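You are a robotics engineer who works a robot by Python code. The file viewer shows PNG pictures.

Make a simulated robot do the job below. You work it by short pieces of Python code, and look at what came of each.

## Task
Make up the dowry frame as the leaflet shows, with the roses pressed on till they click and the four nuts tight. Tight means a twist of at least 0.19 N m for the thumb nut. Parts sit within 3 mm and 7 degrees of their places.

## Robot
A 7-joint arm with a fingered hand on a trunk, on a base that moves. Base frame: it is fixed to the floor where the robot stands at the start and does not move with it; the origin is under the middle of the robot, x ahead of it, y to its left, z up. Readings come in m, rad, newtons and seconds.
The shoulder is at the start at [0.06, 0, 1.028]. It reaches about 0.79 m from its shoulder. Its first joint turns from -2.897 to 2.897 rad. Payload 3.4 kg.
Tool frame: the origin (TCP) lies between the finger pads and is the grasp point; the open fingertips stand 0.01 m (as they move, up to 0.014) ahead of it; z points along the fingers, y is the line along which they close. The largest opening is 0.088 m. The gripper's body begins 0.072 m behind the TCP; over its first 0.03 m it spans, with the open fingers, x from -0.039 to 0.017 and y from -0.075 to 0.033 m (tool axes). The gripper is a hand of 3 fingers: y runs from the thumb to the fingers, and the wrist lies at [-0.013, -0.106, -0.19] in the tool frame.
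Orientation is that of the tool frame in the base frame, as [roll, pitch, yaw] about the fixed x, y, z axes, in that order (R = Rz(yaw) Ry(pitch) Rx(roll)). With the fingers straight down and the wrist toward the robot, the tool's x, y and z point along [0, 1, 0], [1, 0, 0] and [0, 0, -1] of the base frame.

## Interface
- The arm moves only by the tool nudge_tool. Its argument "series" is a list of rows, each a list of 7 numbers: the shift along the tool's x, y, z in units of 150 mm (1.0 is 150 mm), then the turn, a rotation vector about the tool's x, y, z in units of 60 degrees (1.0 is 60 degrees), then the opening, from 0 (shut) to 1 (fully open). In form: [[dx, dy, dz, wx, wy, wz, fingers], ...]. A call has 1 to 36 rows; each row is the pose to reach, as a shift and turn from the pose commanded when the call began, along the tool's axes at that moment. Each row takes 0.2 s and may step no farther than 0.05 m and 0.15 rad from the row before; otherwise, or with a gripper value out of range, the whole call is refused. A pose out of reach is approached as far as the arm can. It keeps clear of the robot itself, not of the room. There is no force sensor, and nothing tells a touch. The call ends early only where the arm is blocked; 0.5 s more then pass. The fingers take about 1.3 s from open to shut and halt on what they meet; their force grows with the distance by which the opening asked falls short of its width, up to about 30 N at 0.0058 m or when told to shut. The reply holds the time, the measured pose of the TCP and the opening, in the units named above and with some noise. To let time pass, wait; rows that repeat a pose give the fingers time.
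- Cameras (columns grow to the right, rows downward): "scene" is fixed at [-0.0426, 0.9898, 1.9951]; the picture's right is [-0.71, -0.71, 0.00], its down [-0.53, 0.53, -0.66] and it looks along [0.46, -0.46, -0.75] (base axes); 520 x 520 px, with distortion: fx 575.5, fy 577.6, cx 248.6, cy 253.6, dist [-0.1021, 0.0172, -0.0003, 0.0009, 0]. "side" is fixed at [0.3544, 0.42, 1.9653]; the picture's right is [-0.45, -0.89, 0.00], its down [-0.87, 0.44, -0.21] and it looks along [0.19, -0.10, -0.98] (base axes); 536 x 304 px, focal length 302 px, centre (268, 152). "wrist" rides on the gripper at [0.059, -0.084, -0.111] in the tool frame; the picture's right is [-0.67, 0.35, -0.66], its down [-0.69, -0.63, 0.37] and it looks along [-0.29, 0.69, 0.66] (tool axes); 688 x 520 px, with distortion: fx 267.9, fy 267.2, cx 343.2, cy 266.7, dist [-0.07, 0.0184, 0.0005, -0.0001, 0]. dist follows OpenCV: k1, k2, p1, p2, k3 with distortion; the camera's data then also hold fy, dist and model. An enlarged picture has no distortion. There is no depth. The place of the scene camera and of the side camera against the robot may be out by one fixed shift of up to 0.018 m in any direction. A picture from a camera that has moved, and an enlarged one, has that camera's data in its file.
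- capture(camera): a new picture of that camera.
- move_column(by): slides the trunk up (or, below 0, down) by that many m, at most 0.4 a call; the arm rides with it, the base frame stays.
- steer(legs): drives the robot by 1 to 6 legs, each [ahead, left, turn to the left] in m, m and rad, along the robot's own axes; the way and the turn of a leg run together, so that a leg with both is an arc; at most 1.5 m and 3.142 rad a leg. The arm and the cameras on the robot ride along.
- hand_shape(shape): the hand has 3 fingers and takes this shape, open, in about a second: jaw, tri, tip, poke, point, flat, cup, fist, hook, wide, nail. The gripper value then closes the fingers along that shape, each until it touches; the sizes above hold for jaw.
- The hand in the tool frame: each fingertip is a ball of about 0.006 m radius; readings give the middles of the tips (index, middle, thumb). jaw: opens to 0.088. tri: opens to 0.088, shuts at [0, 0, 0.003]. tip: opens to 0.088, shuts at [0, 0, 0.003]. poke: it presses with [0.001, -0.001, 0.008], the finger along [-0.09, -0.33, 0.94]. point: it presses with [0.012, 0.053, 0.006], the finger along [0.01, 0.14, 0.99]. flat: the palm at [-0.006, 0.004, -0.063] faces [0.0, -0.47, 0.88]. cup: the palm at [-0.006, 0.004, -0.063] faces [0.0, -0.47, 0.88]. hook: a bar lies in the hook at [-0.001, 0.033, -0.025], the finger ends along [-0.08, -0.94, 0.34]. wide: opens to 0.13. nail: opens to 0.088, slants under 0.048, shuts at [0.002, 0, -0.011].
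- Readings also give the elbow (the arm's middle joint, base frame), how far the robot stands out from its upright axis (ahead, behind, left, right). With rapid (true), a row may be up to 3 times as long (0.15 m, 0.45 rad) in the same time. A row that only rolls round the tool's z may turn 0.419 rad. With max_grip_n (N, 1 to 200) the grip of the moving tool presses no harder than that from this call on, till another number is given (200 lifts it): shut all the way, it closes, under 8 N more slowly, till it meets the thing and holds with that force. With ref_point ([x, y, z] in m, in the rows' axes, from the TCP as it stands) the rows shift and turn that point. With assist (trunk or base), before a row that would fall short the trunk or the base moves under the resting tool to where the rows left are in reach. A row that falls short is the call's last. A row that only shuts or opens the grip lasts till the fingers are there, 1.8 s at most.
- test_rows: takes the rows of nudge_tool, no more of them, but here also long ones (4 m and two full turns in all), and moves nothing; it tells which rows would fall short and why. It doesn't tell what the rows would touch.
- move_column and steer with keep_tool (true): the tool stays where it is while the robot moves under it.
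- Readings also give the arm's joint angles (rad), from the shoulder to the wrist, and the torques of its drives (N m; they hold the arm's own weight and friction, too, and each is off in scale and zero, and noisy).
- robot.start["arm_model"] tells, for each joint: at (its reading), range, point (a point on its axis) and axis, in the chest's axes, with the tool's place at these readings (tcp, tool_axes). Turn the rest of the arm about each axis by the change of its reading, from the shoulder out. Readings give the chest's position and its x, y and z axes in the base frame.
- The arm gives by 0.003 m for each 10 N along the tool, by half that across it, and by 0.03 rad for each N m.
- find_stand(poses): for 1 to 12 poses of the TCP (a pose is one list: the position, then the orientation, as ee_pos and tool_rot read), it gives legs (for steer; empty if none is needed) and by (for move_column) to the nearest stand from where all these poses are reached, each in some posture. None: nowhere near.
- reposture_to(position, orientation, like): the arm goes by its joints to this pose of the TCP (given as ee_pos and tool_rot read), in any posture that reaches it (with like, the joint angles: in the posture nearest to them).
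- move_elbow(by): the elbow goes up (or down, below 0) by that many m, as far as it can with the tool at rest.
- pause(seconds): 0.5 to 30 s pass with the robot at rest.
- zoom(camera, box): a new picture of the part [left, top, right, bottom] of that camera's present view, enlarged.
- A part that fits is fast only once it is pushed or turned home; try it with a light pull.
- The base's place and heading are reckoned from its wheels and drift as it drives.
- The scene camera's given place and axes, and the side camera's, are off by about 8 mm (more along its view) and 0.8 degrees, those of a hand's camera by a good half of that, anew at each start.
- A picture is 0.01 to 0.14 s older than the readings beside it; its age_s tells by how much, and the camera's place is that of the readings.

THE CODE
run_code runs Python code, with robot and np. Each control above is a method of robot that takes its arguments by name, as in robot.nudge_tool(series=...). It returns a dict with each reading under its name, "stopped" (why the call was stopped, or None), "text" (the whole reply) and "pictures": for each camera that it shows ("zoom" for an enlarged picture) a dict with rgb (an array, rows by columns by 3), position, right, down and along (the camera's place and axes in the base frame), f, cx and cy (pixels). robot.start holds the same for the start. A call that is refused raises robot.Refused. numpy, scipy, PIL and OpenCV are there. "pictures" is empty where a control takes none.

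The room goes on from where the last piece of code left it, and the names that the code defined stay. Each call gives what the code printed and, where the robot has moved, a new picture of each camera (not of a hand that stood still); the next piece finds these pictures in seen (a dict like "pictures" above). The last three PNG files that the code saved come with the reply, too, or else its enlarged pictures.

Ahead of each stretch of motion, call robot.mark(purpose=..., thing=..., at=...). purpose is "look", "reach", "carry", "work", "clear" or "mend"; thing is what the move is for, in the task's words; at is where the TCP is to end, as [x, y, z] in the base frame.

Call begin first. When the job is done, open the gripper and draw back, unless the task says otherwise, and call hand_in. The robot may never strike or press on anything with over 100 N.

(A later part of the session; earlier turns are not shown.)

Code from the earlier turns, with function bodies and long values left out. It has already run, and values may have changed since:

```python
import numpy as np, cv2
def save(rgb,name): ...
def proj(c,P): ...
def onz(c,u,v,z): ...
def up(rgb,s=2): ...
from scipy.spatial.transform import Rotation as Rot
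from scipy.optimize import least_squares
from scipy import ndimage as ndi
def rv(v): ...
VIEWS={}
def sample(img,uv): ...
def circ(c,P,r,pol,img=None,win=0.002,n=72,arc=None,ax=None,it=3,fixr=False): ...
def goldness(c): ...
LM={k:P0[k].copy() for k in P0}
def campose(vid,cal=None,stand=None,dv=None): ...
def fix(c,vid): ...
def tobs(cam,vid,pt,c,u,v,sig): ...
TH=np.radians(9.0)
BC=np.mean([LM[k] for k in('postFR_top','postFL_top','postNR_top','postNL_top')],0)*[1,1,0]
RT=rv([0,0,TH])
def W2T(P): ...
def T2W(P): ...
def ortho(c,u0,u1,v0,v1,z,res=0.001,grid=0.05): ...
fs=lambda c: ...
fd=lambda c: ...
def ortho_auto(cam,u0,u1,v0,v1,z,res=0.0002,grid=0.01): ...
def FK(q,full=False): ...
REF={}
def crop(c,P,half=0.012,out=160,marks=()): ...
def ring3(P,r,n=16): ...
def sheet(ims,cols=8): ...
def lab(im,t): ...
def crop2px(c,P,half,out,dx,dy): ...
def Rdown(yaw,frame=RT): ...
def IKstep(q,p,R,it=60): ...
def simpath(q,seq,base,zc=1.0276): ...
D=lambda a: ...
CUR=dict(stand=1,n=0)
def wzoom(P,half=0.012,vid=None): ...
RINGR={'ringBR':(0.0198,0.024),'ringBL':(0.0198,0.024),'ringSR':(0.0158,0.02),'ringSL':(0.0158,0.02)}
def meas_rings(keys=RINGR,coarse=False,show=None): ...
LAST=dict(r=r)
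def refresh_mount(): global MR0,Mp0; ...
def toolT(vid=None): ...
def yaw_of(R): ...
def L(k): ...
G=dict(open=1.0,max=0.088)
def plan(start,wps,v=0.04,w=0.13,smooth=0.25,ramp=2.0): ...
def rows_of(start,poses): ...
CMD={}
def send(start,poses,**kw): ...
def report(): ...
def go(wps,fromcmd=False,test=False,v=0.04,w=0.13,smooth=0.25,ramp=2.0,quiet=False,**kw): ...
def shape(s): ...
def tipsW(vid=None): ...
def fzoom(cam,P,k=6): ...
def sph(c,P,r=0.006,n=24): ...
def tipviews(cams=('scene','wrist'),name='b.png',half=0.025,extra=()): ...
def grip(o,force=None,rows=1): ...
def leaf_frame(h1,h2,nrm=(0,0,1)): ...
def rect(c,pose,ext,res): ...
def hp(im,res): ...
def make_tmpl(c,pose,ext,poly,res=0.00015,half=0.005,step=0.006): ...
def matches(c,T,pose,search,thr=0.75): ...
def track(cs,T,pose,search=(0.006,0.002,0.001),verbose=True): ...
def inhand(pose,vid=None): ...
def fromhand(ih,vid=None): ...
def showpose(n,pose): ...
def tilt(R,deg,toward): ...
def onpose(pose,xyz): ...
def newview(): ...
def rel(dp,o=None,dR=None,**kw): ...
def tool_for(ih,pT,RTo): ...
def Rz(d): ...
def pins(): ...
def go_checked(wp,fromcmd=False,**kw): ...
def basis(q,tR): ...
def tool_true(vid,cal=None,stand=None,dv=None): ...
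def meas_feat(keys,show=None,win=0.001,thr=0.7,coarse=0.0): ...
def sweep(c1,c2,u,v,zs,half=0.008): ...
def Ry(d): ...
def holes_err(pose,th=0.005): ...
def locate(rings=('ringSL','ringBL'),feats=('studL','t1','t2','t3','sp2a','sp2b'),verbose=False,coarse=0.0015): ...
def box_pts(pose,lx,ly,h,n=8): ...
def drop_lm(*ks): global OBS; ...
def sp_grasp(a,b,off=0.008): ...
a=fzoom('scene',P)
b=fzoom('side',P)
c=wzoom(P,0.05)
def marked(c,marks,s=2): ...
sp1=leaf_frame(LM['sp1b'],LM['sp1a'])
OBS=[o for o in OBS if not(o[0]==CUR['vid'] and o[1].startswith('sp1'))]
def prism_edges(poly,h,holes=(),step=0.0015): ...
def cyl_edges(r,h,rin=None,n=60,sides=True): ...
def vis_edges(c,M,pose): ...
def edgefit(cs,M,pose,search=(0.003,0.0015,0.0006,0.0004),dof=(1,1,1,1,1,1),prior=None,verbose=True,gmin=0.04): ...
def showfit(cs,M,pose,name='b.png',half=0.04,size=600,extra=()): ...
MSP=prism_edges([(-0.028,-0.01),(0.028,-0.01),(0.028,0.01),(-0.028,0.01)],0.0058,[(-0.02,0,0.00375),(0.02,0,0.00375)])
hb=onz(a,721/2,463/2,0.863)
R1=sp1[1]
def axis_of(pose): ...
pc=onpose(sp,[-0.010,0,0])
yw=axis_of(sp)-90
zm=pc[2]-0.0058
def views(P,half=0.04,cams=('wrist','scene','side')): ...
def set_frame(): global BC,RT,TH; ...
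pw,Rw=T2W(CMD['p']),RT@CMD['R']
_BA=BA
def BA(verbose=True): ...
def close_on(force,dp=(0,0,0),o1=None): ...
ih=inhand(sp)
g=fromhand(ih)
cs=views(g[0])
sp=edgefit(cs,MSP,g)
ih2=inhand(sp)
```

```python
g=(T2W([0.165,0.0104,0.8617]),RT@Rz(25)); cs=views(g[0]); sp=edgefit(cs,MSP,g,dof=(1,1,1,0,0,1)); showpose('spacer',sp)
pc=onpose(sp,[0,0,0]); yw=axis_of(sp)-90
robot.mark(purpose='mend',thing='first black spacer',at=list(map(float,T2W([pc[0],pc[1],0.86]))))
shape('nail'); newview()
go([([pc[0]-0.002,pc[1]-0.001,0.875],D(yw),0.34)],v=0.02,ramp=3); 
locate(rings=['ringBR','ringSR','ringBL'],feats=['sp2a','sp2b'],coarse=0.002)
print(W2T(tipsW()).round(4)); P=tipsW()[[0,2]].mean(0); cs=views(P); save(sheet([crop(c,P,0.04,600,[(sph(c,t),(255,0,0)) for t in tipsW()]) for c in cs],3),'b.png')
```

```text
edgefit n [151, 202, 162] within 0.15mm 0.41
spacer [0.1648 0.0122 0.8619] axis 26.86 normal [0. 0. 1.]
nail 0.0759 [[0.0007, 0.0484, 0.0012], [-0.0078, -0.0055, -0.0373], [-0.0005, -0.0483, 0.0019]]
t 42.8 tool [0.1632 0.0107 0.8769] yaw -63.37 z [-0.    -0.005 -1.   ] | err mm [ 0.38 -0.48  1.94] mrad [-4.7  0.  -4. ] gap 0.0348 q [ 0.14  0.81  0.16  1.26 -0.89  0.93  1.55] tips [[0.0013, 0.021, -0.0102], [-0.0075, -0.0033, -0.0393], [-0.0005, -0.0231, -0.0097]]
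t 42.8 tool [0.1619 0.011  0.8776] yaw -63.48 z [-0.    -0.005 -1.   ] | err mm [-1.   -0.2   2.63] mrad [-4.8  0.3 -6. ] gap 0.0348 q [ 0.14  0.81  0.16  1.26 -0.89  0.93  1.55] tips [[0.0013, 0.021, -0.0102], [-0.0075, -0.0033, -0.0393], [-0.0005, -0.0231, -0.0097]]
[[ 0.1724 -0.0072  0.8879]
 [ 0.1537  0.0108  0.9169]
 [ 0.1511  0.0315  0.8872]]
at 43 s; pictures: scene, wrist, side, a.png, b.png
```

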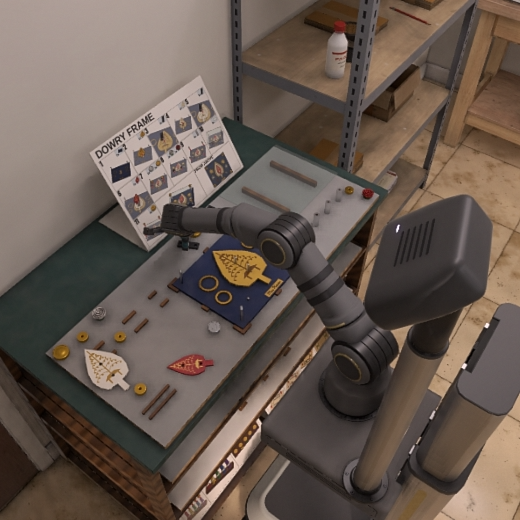

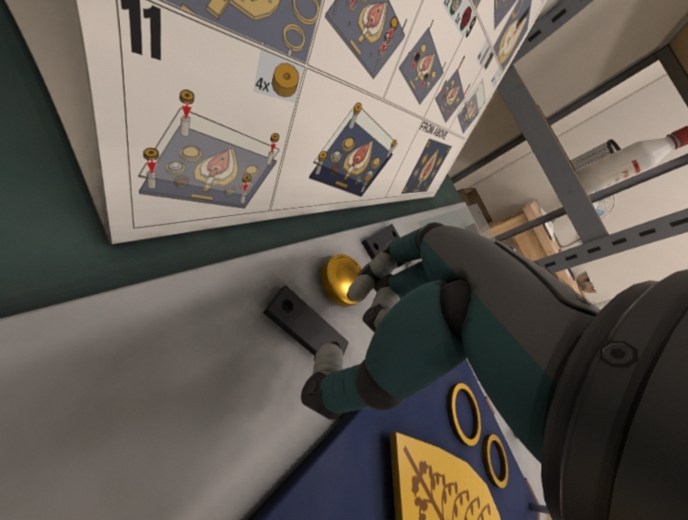

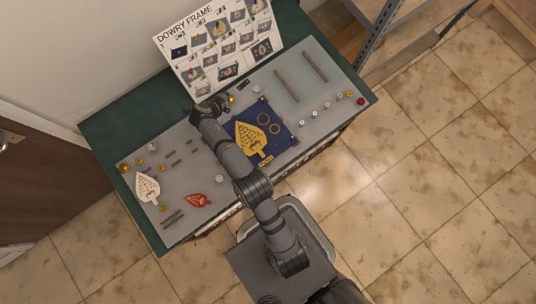

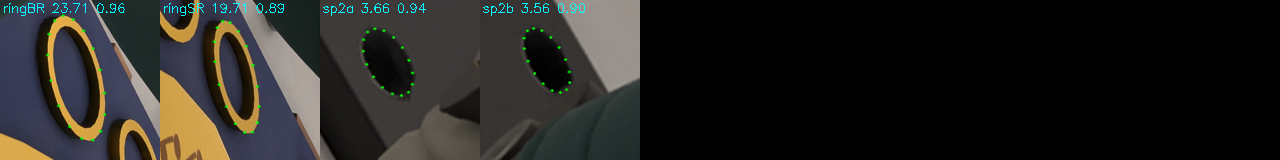

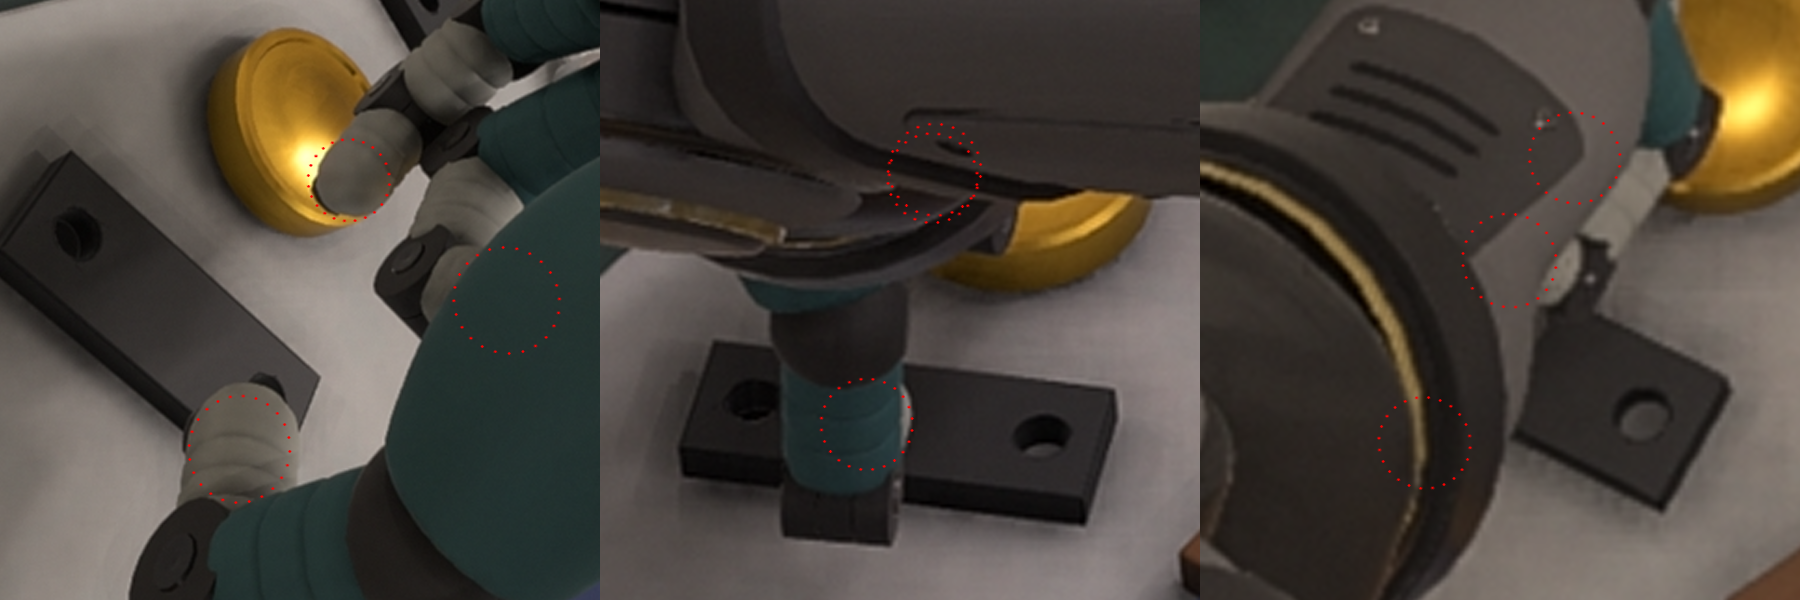

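```python
cs=views(sp[0]); sp=edgefit(cs,MSP,sp,dof=(1,1,1,0,0,1)); showpose('spacer',sp)
pc=onpose(sp,[-0.001,0.0,0]); yw=axis_of(sp)-90; R=D(yw); zm=pc[2]-0.0058
pt=np.array([pc[0],pc[1],zm+0.006])-R@[0.0004,-0.0008,-0.010]; print(pt)
go([(pt,R,0.32)],v=0.008,quiet=True)
locate(rings=['ringBR','ringSR','ringBL'],feats=['sp2a','sp2b'],coarse=0.002)
print(W2T(tipsW()).round(4), LAST['r']['joint torques']); P=tipsW()[[0,2]].mean(0); cs=views(P); sp=edgefit(cs,MSP,sp,dof=(1,1,1,0,0,1)); showpose('spacer',sp); print(inhand(sp)[0].round(4))
save(sheet([crop(c,P,0.04,600,[(sph(c,t),(255,0,0)) for t in tipsW()]) for c in cs],3),'b.png')
```

```text
edgefit n [176, 191, 166] within 0.15mm 0.5
spacer [0.1652 0.0121 0.8616] axis 26.78 normal [0. 0. 1.]
[0.16430726 0.01072309 0.85184155]
t 44.5 tool [0.1651 0.0093 0.8561] yaw -62.94 z [ 0.016 -0.01  -1.   ] | err mm [ 0.8  -1.44  4.27] mrad [ -9.7 -16.    5. ] gap 0.0279 q [ 0.13  0.85  0.14  1.26 -0.92  0.87  1.59] tips [[0.001, 0.0188, -0.0105], [-0.0076, -0.0026, -0.0408], [0.0015, -0.0209, -0.0117]]
[[ 0.1744 -0.0069  0.8669]
 [ 0.1565  0.0085  0.8968]
 [ 0.1568  0.0287  0.8675]] [0.84, -7.55, 0.16, -1.53, 0.49, -0.2, -0.04]
edgefit n [166, 185, 164] within 0.15mm 0.43
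spacer [0.1648 0.0122 0.8621] axis 26.64 normal [0. 0. 1.]
[ 0.0011 -0.0026 -0.006 ]
at 44 s; pictures: scene, wrist, side, a.png, b.png
```

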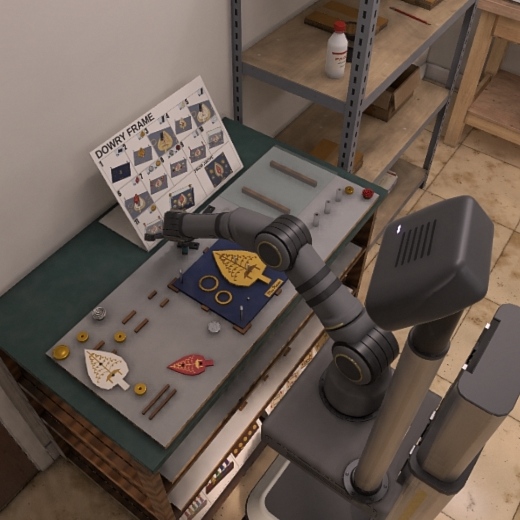

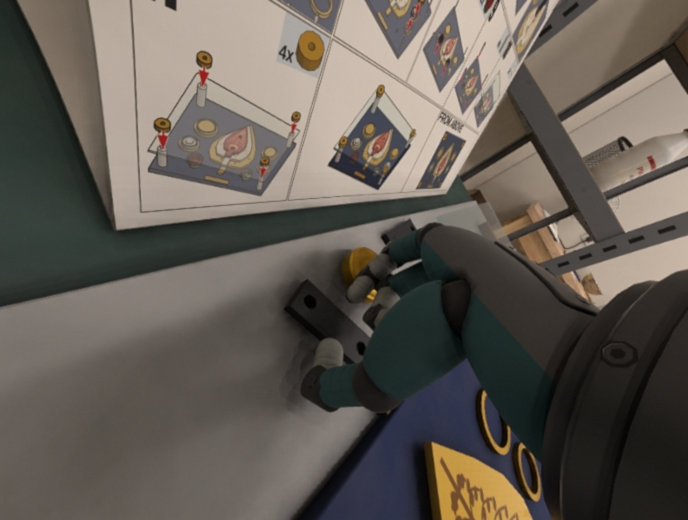

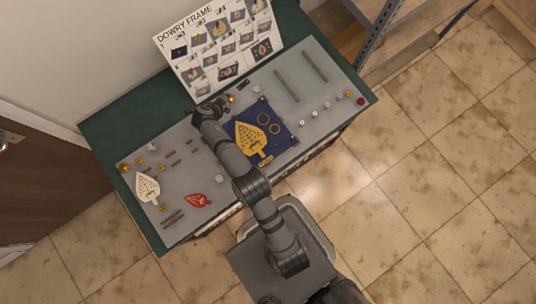

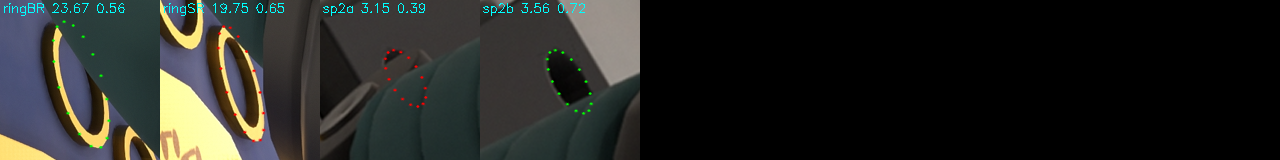

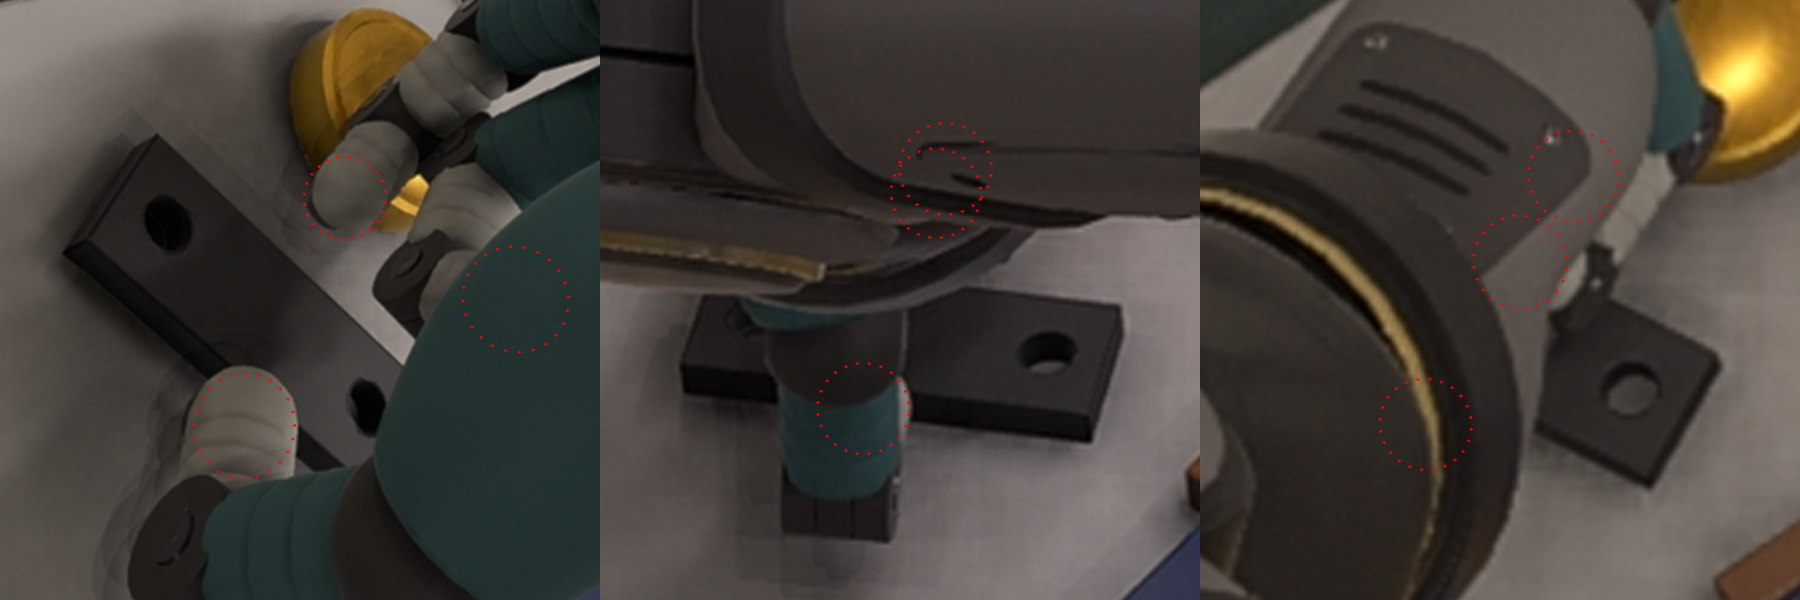

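```python
close_on(5,(0,0,0.0025)); report(); print(LAST['r']['joint torques'])
cs=views(sp[0]); sp=edgefit(cs,MSP,sp); showpose('spacer',sp); ih=inhand(sp); print('in hand',ih[0].round(4)); showfit(cs,MSP,sp,extra=[(sph(cs[0],t),(255,0,0)) for t in tipsW()])
```

```text
t 46.5 tool [0.1661 0.0099 0.8561] yaw -62.91 z [ 0.01  -0.001 -1.   ] | err mm [ 1.82 -0.81  1.78] mrad [ -1.2 -10.4   5.4] gap 0.0 q [ 0.14  0.85  0.14  1.26 -0.9   0.88  1.58] tips [[0.0024, 0.0052, -0.0111], [-0.0076, -0.0026, -0.0408], [0.0023, -0.005, -0.0123]]
[1.27, -10.34, 0.09, -3.54, -0.05, -0.07, -0.04]
edgefit n [155, 197, 164] within 0.15mm 0.48
spacer [0.1666 0.0107 0.8614] axis 26.36 normal [ 0.026 -0.007  1.   ]
in hand [ 0.0008 -0.0005 -0.0053]
at 47 s; pictures: scene, wrist, side, b.png
```

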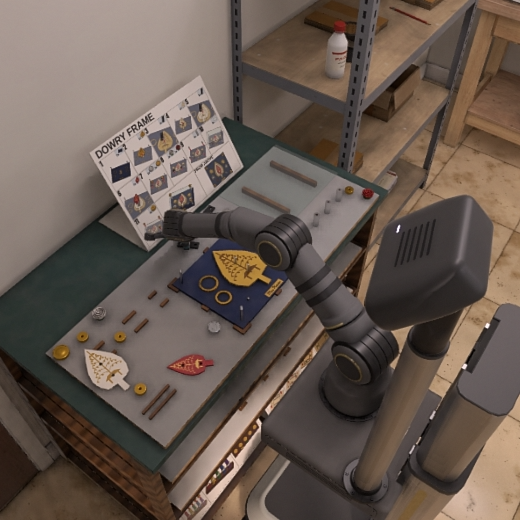

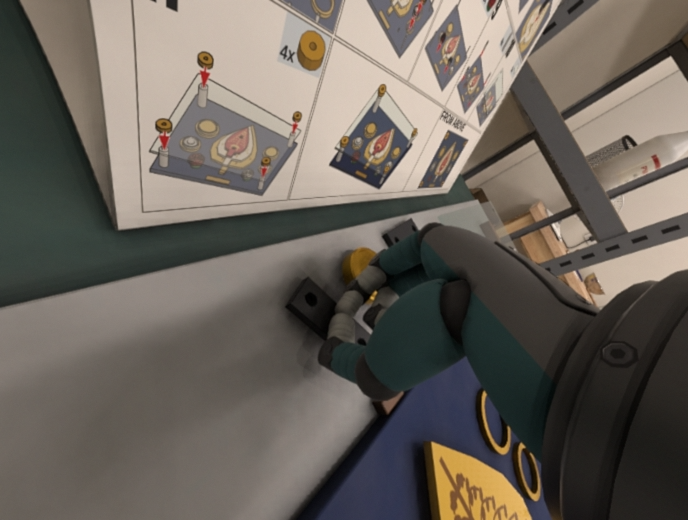

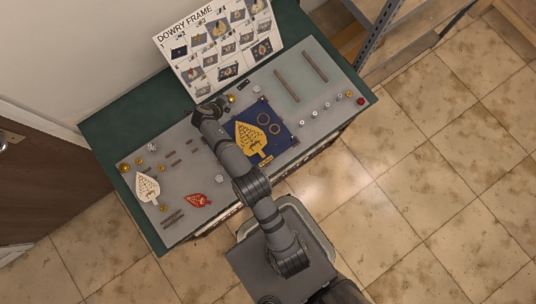

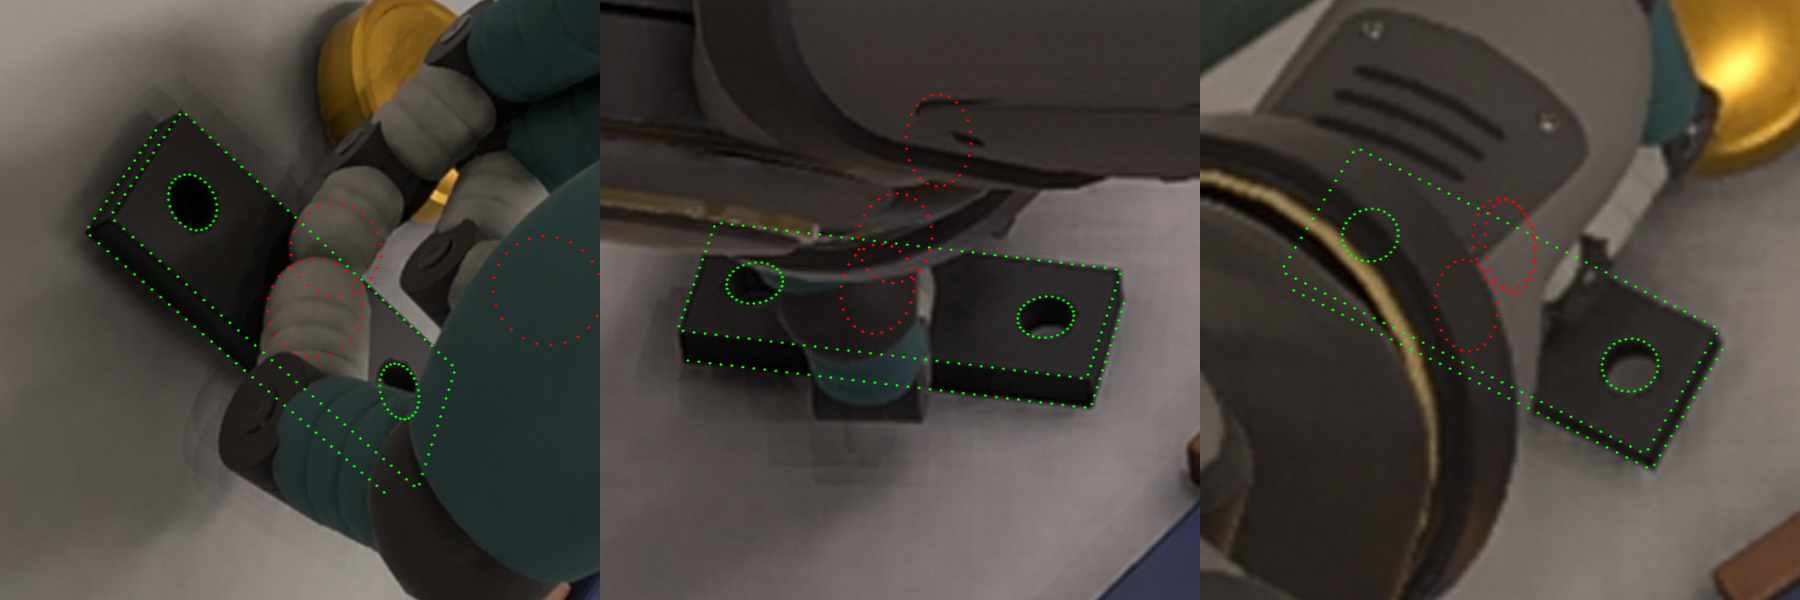

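```python
def sideview(x=0.002,ext=(-0.06,0.06,-0.07,0.015),res=0.00012,c=None,vid=None):
    "wrist picture laid on the tool plane x=const: y to the right, z down"
    p,R=tool_true(vid or CUR['vid']); c=c or wzoom(p+R@[x,0,-0.025],0.06)
    im=rect(c,(p+R@[x,0,0],np.stack([R[:,1],R[:,2],R[:,0]],1)),ext,res).copy(); ov=im.copy()
    for g in np.arange(-10,11)*0.01:
        j=int(round((g-ext[0])/res)); i=int(round((g-ext[2])/res))
        cv2.line(ov,(j,0),(j,im.shape[0]),(0,255,255),1); cv2.line(ov,(0,i),(im.shape[1],i),(0,255,255),1)
        for m in(im,ov): cv2.putText(m,f'{g*1000:.0f}',(j+2,12),0,0.4,(0,255,255),1); cv2.putText(m,f'{g*1000:.0f}',(2,i-2),0,0.4,(0,255,255),1)
    return cv2.addWeighted(im,0.7,ov,0.3,0)
save(sideview(0.009),'a.png')
for v in list(VIEWS)[-9:]: print(v,VIEWS[v]['tq'],toolT(v)[0].round(4))
c=wzoom(tipsW()[0],0.025); save(up(c['rgb']),'b.png')
```

```text
w15 [ 1.04 -4.04 -0.09 -2.96 -0.07 -0.02 -0.01] [-0.0705 -0.0025  0.8768]
w16 [  0.99 -13.33   0.09  -4.86  -0.45  -0.11   0.03] [0.1682 0.0552 0.8851]
w17 [  0.73 -11.68  -0.04  -4.11  -0.23   0.04  -0.05] [0.1552 0.0074 0.8657]
w18 [ 8.900e-01 -1.146e+01  4.000e-01 -4.400e+00 -1.000e-01 -1.000e-02
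 -5.000e-02] [0.1539 0.0062 0.8653]
w19 [ 1.080e+00 -1.234e+01  1.300e-01 -5.270e+00 -3.300e-01 -1.000e-02
 -2.000e-02] [0.1554 0.0088 0.8861]
w20 [  1.22 -12.33   0.24  -5.16  -0.31  -0.05   0.  ] [0.1554 0.0088 0.886 ]
w21 [  1.27 -12.27   0.31  -5.24  -0.3    0.04  -0.04] [0.1617 0.0109 0.8776]
w22 [ 0.84 -7.55  0.16 -1.53  0.49 -0.2  -0.04] [0.1651 0.0093 0.8561]
w23 [  1.27 -10.34   0.09  -3.54  -0.05  -0.07  -0.04] [0.1661 0.0099 0.8561]
at 47 s; pictures: a.png, b.png
```

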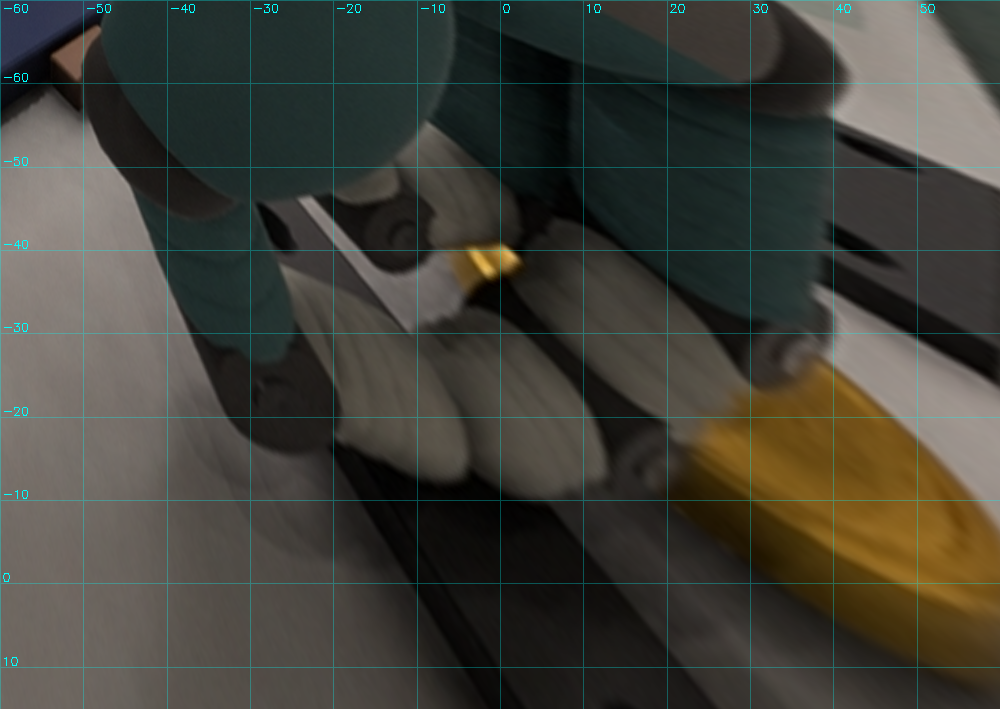

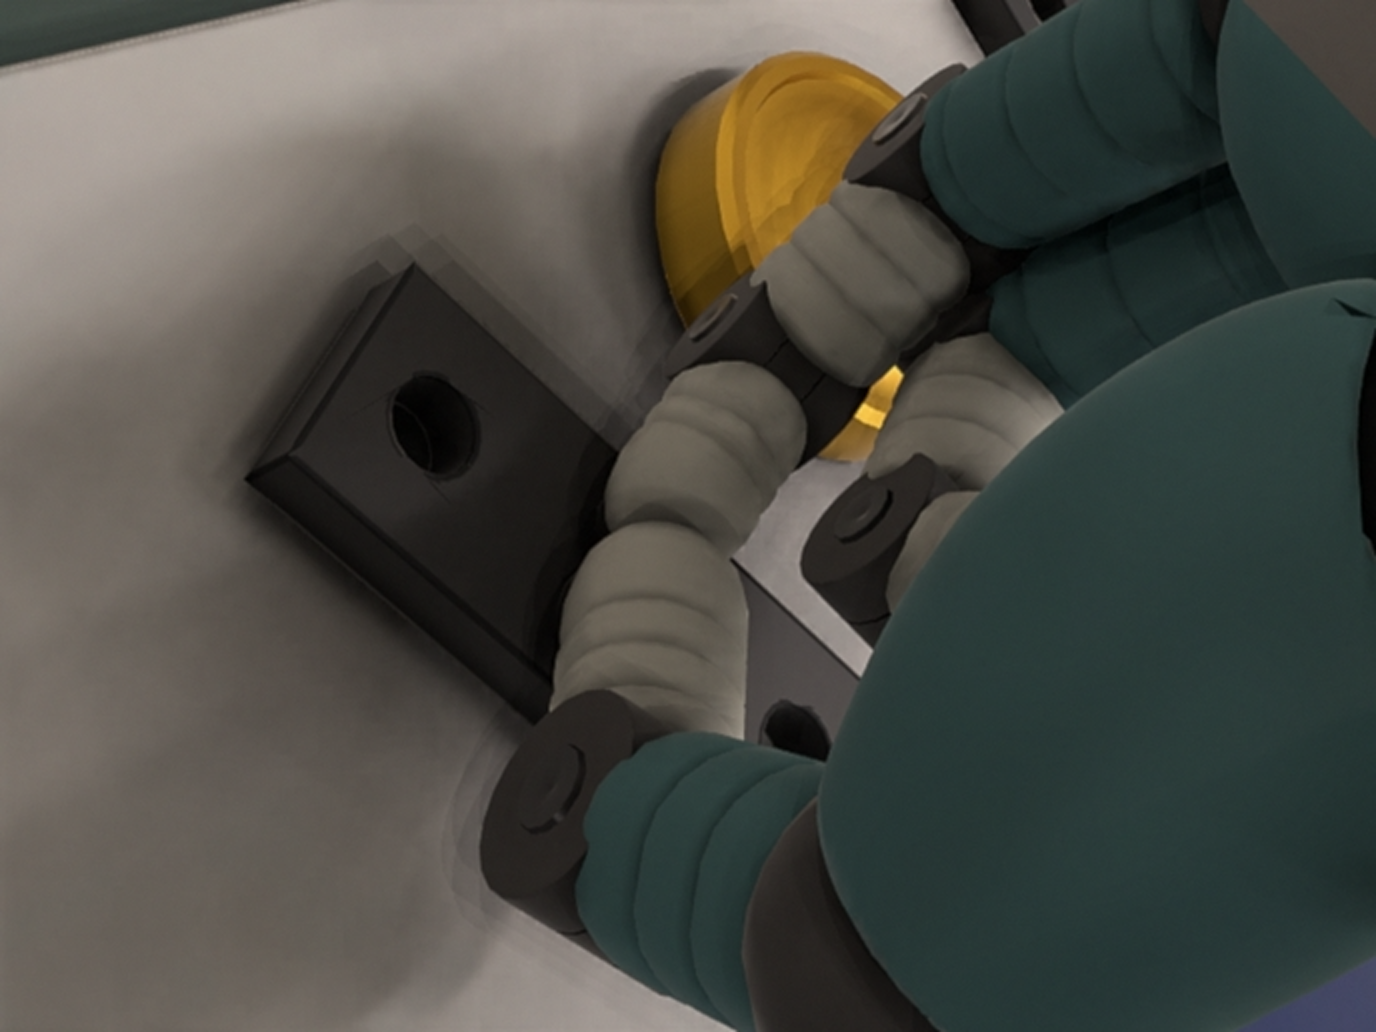

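```python
def fit_cyl(cs,P,r,h,rin=None,free=True):
    pose=(np.array(P,float),RT.copy()); best=None
    pose=edgefit(cs,cyl_edges(r,h,rin),pose,dof=(1,1,1,0,0,0),verbose=False)
    return pose
ims=[]; COIN={}
for k,r,h in(('gold1',0.018,0.008),('gold2',0.018,0.008),('silv1',0.014,0.008),('silv2',0.014,0.008)):
    cs=[fix(REF[c,k],c) for c in('scene','side')]; P=T2W({'gold1':[0.1835,-0.0335,0.864],'gold2':[0.189,0.437,0.864],'silv1':[0.155,-0.139,0.864],'silv2':[-0.05,0.176,0.864]}[k])
    pose=fit_cyl(cs,P,r,h); COIN[k]=W2T(pose[0]); print(k,COIN[k].round(4)); M=cyl_edges(r,h)
    ims+=[crop(c,pose[0],0.025,400,[(pose[0]+vis_edges(c,M,pose)[0]@pose[1].T,(0,255,0))]) for c in cs]
save(sheet(ims,4),'a.png')
cs=views(T2W(COIN['gold1'])); M=cyl_edges(0.018,0.008); pose=edgefit(cs,M,(T2W(COIN['gold1']),RT),dof=(1,1,0,0,0,0)); print(W2T(pose[0])); showfit(cs,M,pose,half=0.03)
```

```text
gold1 [ 0.181  -0.0327  0.8649]
gold2 [0.1886 0.436  0.8619]
silv1 [ 0.1555 -0.1396  0.8609]
silv2 [-0.0515  0.1747  0.8634]
edgefit n [67, 22, 70] within 0.15mm 0.3
[ 0.18088721 -0.03259543  0.8649119 ]
at 47 s; pictures: a.png, b.png
```

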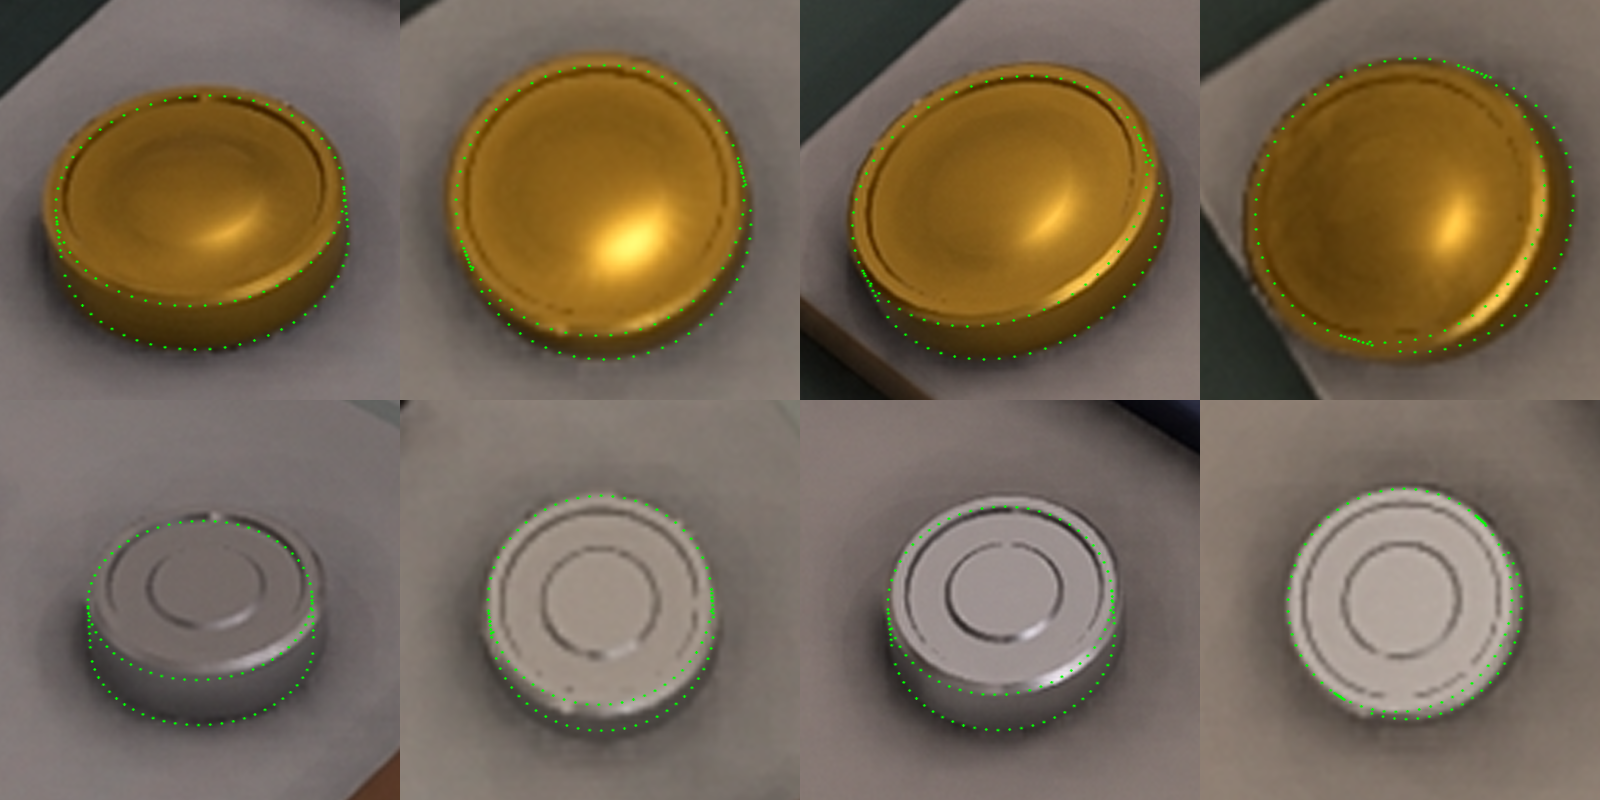

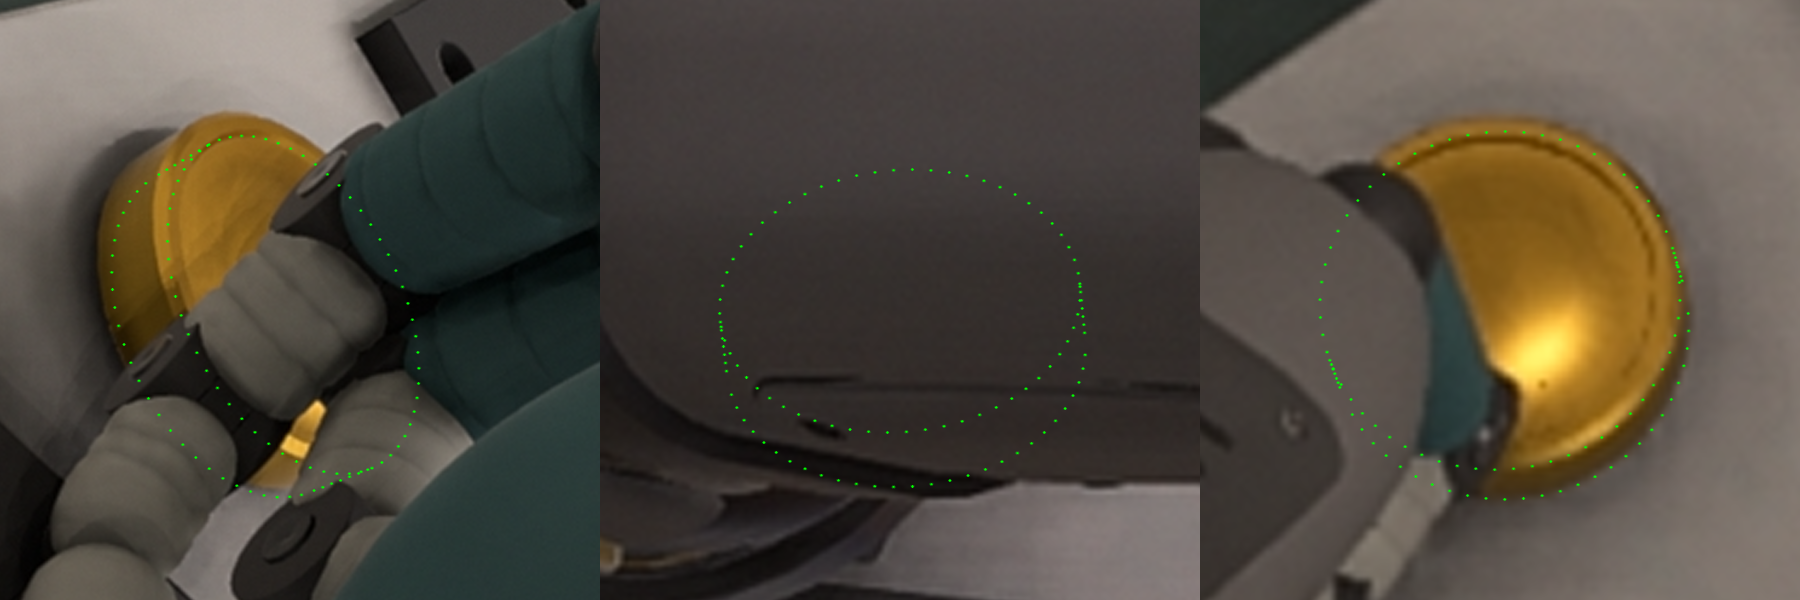

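```python
pc=onpose(sp,[0.0055,0,0]); yw=axis_of(sp)-90+22; R=D(yw)
pt=np.array([pc[0],pc[1],0.856+0.0048])-R@[0.001,-0.001,-0.0105]; print(pt)
go([(CMD['p']+[0,0,0.008],CMD['R'],0.1),(pt+[0,0,0.014],R,0.32),(pt+[0,0,0.013],R,0.32),(pt,R,0.32)],fromcmd=True,v=0.006,w=0.1,smooth=0.05,quiet=True)
locate(rings=['ringBR','ringSR','ringBL'],feats=['sp2a','sp2b'],coarse=0.002)
print(W2T(tipsW()).round(4), LAST['r']['joint torques']); P=tipsW()[[0,2]].mean(0); cs=views(P); sp=edgefit(cs,MSP,sp,dof=(1,1,1,0,0,1)); showpose('spacer',sp); print(inhand(sp)[0].round(4))
save(sheet([crop(c,P,0.04,600,[(sph(c,t),(255,0,0)) for t in tipsW()]) for c in cs],3),'b.png')
```

```text
[0.17160523 0.0117788  0.8503    ]
t 48.6 tool [0.1729 0.01   0.8501] yaw -41.33 z [ 0.003 -0.002 -1.   ] | err mm [ 1.26 -1.73 -0.23] mrad [-1.7 -2.6  5.3] gap 0.0277 q [ 0.26  0.8   0.24  1.39 -0.98  0.61  1.3 ] tips [[0.0003, 0.0194, -0.0112], [-0.007, -0.0028, -0.0391], [0.0017, -0.0201, -0.0117]]
[[ 0.1876 -0.0025  0.8613]
 [ 0.166   0.0067  0.8892]
 [ 0.1589  0.0246  0.8617]] [1.27, -10.79, 0.19, -4.35, -0.21, 0.01, 0.0]
edgefit n [125, 185, 151] within 0.15mm 0.44
spacer [0.1672 0.0097 0.8613] axis 26.08 normal [ 0.026 -0.007  1.   ]
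[-0.0039 -0.004  -0.0113]
at 49 s; pictures: scene, wrist, side, a.png, b.png
```

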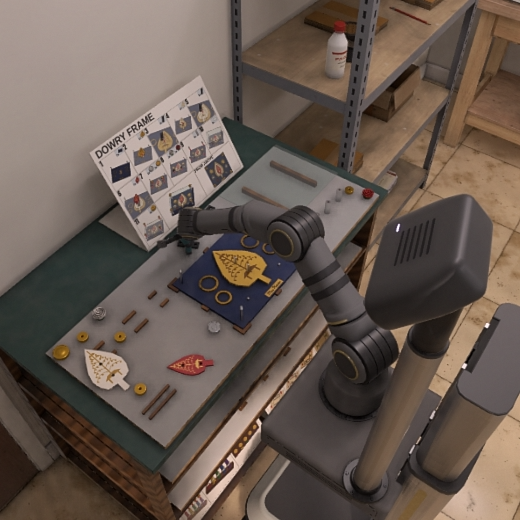

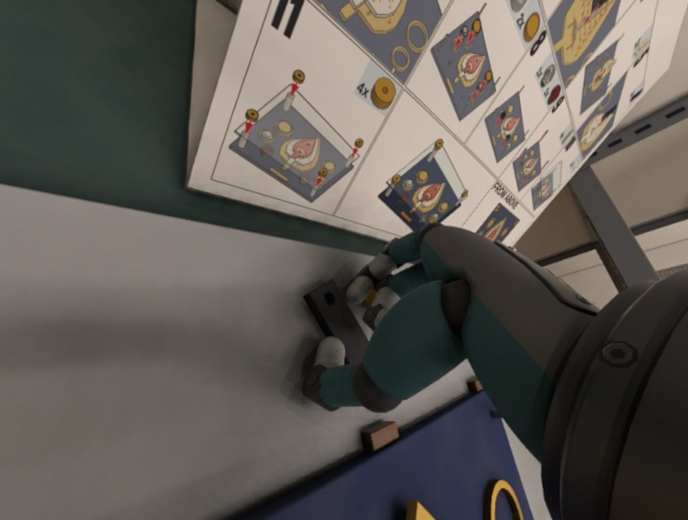

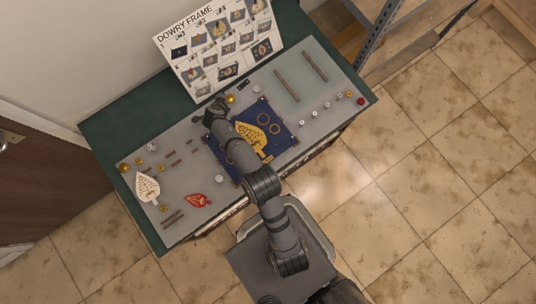

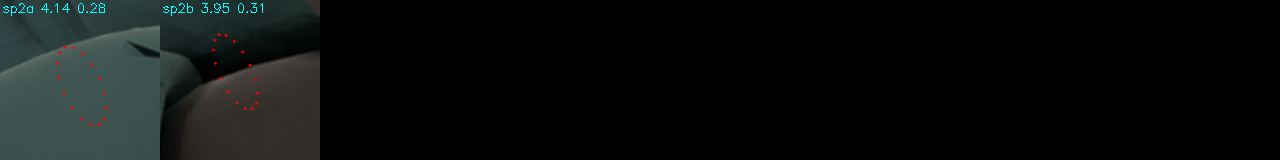

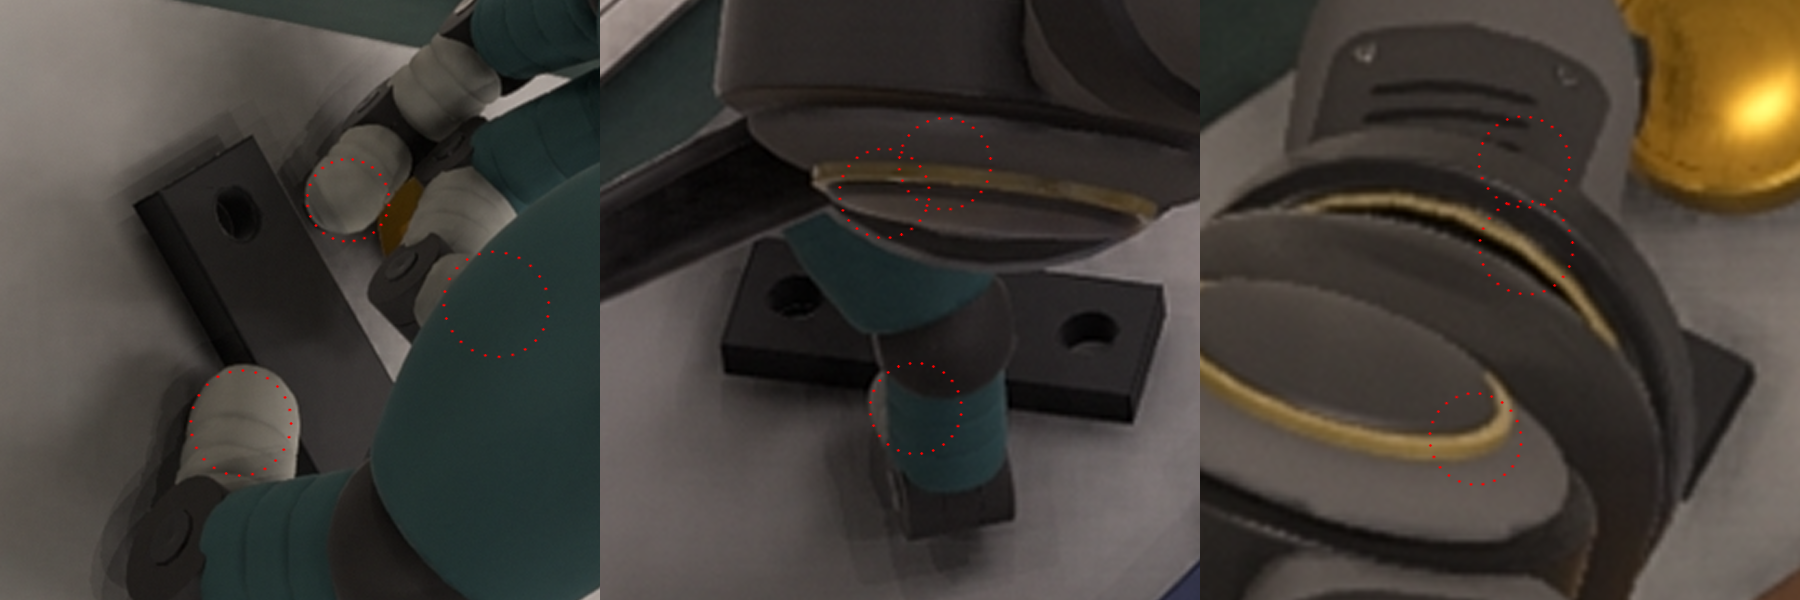

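```python
close_on(5,(-0.0008,0.001,-0.0015)); report(); print(LAST['r']['joint torques'])
P=tipsW()[[0,2]].mean(0); cs=views(P); save(sheet([crop(c,P,0.04,600,[(sph(c,t),(255,0,0)) for t in tipsW()]) for c in cs],3),'b.png')
```

```text
t 49.8 tool [0.1716 0.0108 0.8508] yaw -41.36 z [ 0.003 -0.001 -1.   ] | err mm [ 0.84 -2.02  1.96] mrad [-1.5 -2.9  4.8] gap 0.0195 q [ 0.26  0.8   0.23  1.4  -0.98  0.61  1.31] tips [[0.0017, 0.0144, -0.012], [-0.0063, -0.0033, -0.0433], [0.0009, -0.0156, -0.0122]]
[1.02, -10.03, 0.74, -3.36, 0.1, 0.04, -0.1]
at 50 s; pictures: scene, wrist, side, b.png
```

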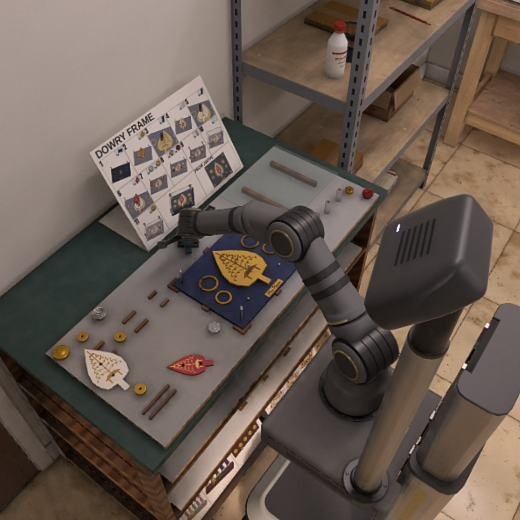

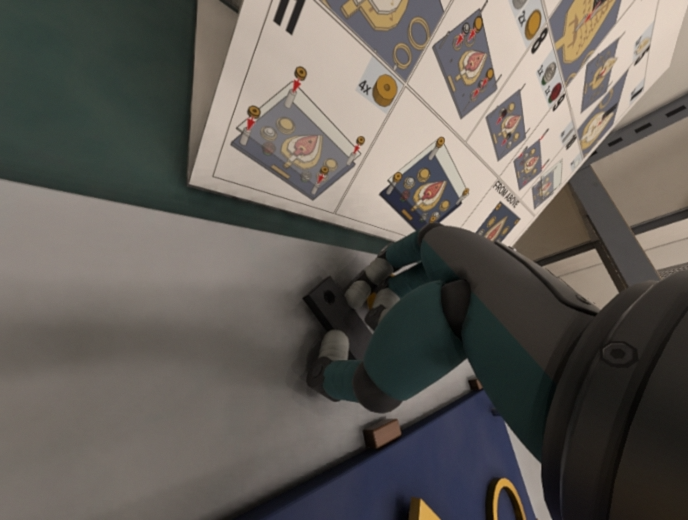

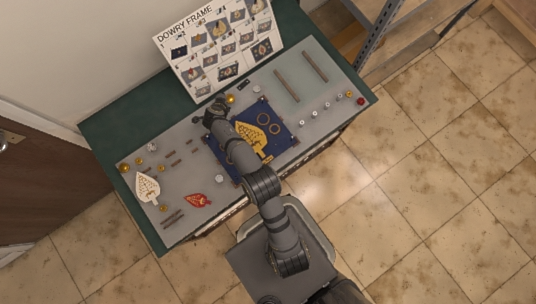

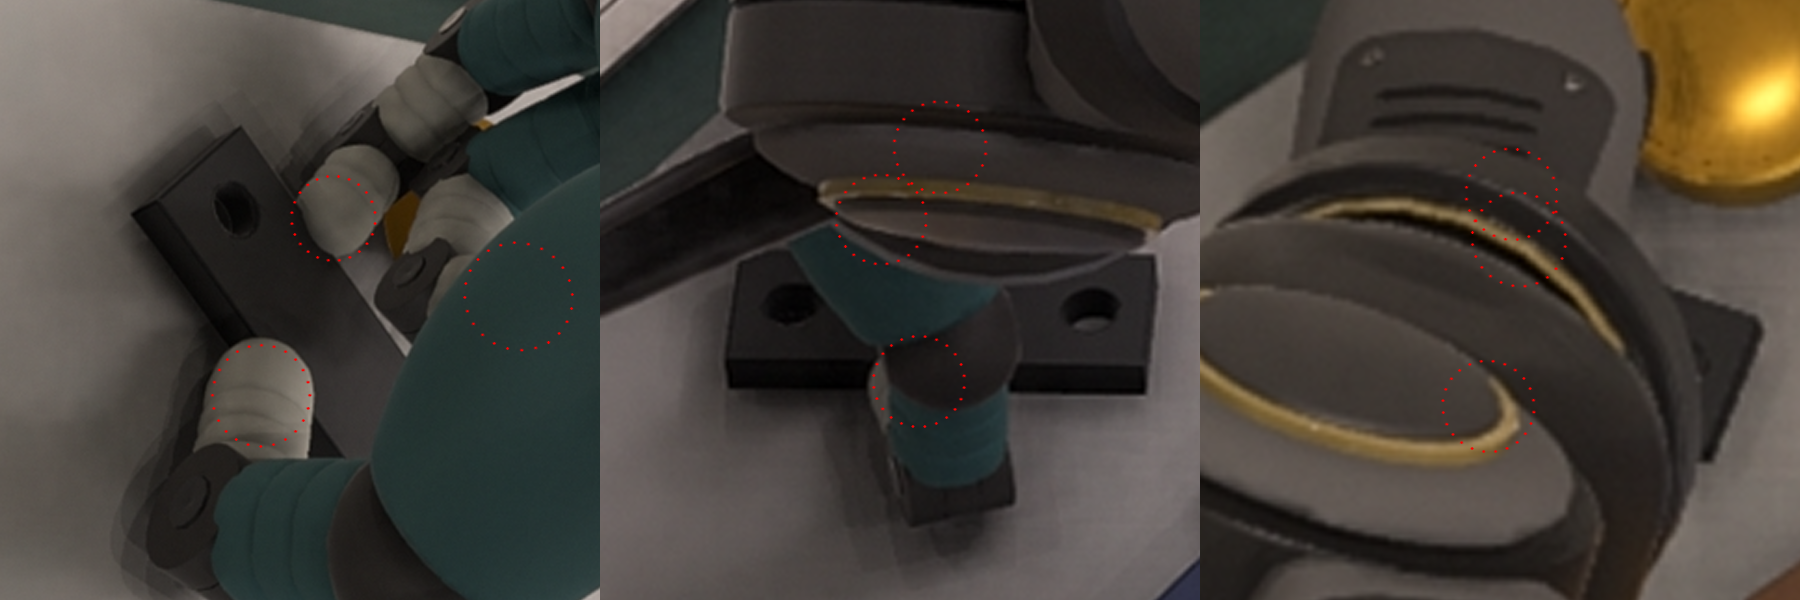

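```python
g=(sp[0],RT@Rz(31)); sp=edgefit(cs,MSP,g,dof=(1,1,1,0,0,1)); showpose('spacer',sp); ih=inhand(sp); print(ih[0].round(4))
robot.mark(purpose='carry',thing='first black spacer',at=list(map(float,T2W([0.0,0,0.872]))))
rel([0,0,0.018],v=0.008)
P=tipsW()[[0,2]].mean(0); cs=views(P); save(sheet([crop(c,P,0.04,600,[(sph(c,t),(255,0,0)) for t in tipsW()]) for c in cs],3),'b.png')
```

```text
edgefit n [128, 191, 141] within 0.15mm 0.28
spacer [0.1672 0.0095 0.8629] axis 33.7 normal [0. 0. 1.]
[-0.0039 -0.0025 -0.0121]
t 51.1 tool [0.1731 0.0125 0.8652] yaw -41.34 z [ 0.005  0.001 -1.   ] | err mm [ 2.26 -0.31 -1.65] mrad [ 1.2 -4.6  5.3] gap 0.0177 q [ 0.27  0.77  0.25  1.39 -0.95  0.64  1.26] tips [[0.0022, 0.0135, -0.0114], [-0.0072, -0.0022, -0.0481], [0.0021, -0.0155, -0.011]]
at 51 s; pictures: scene, wrist, side, b.png
```

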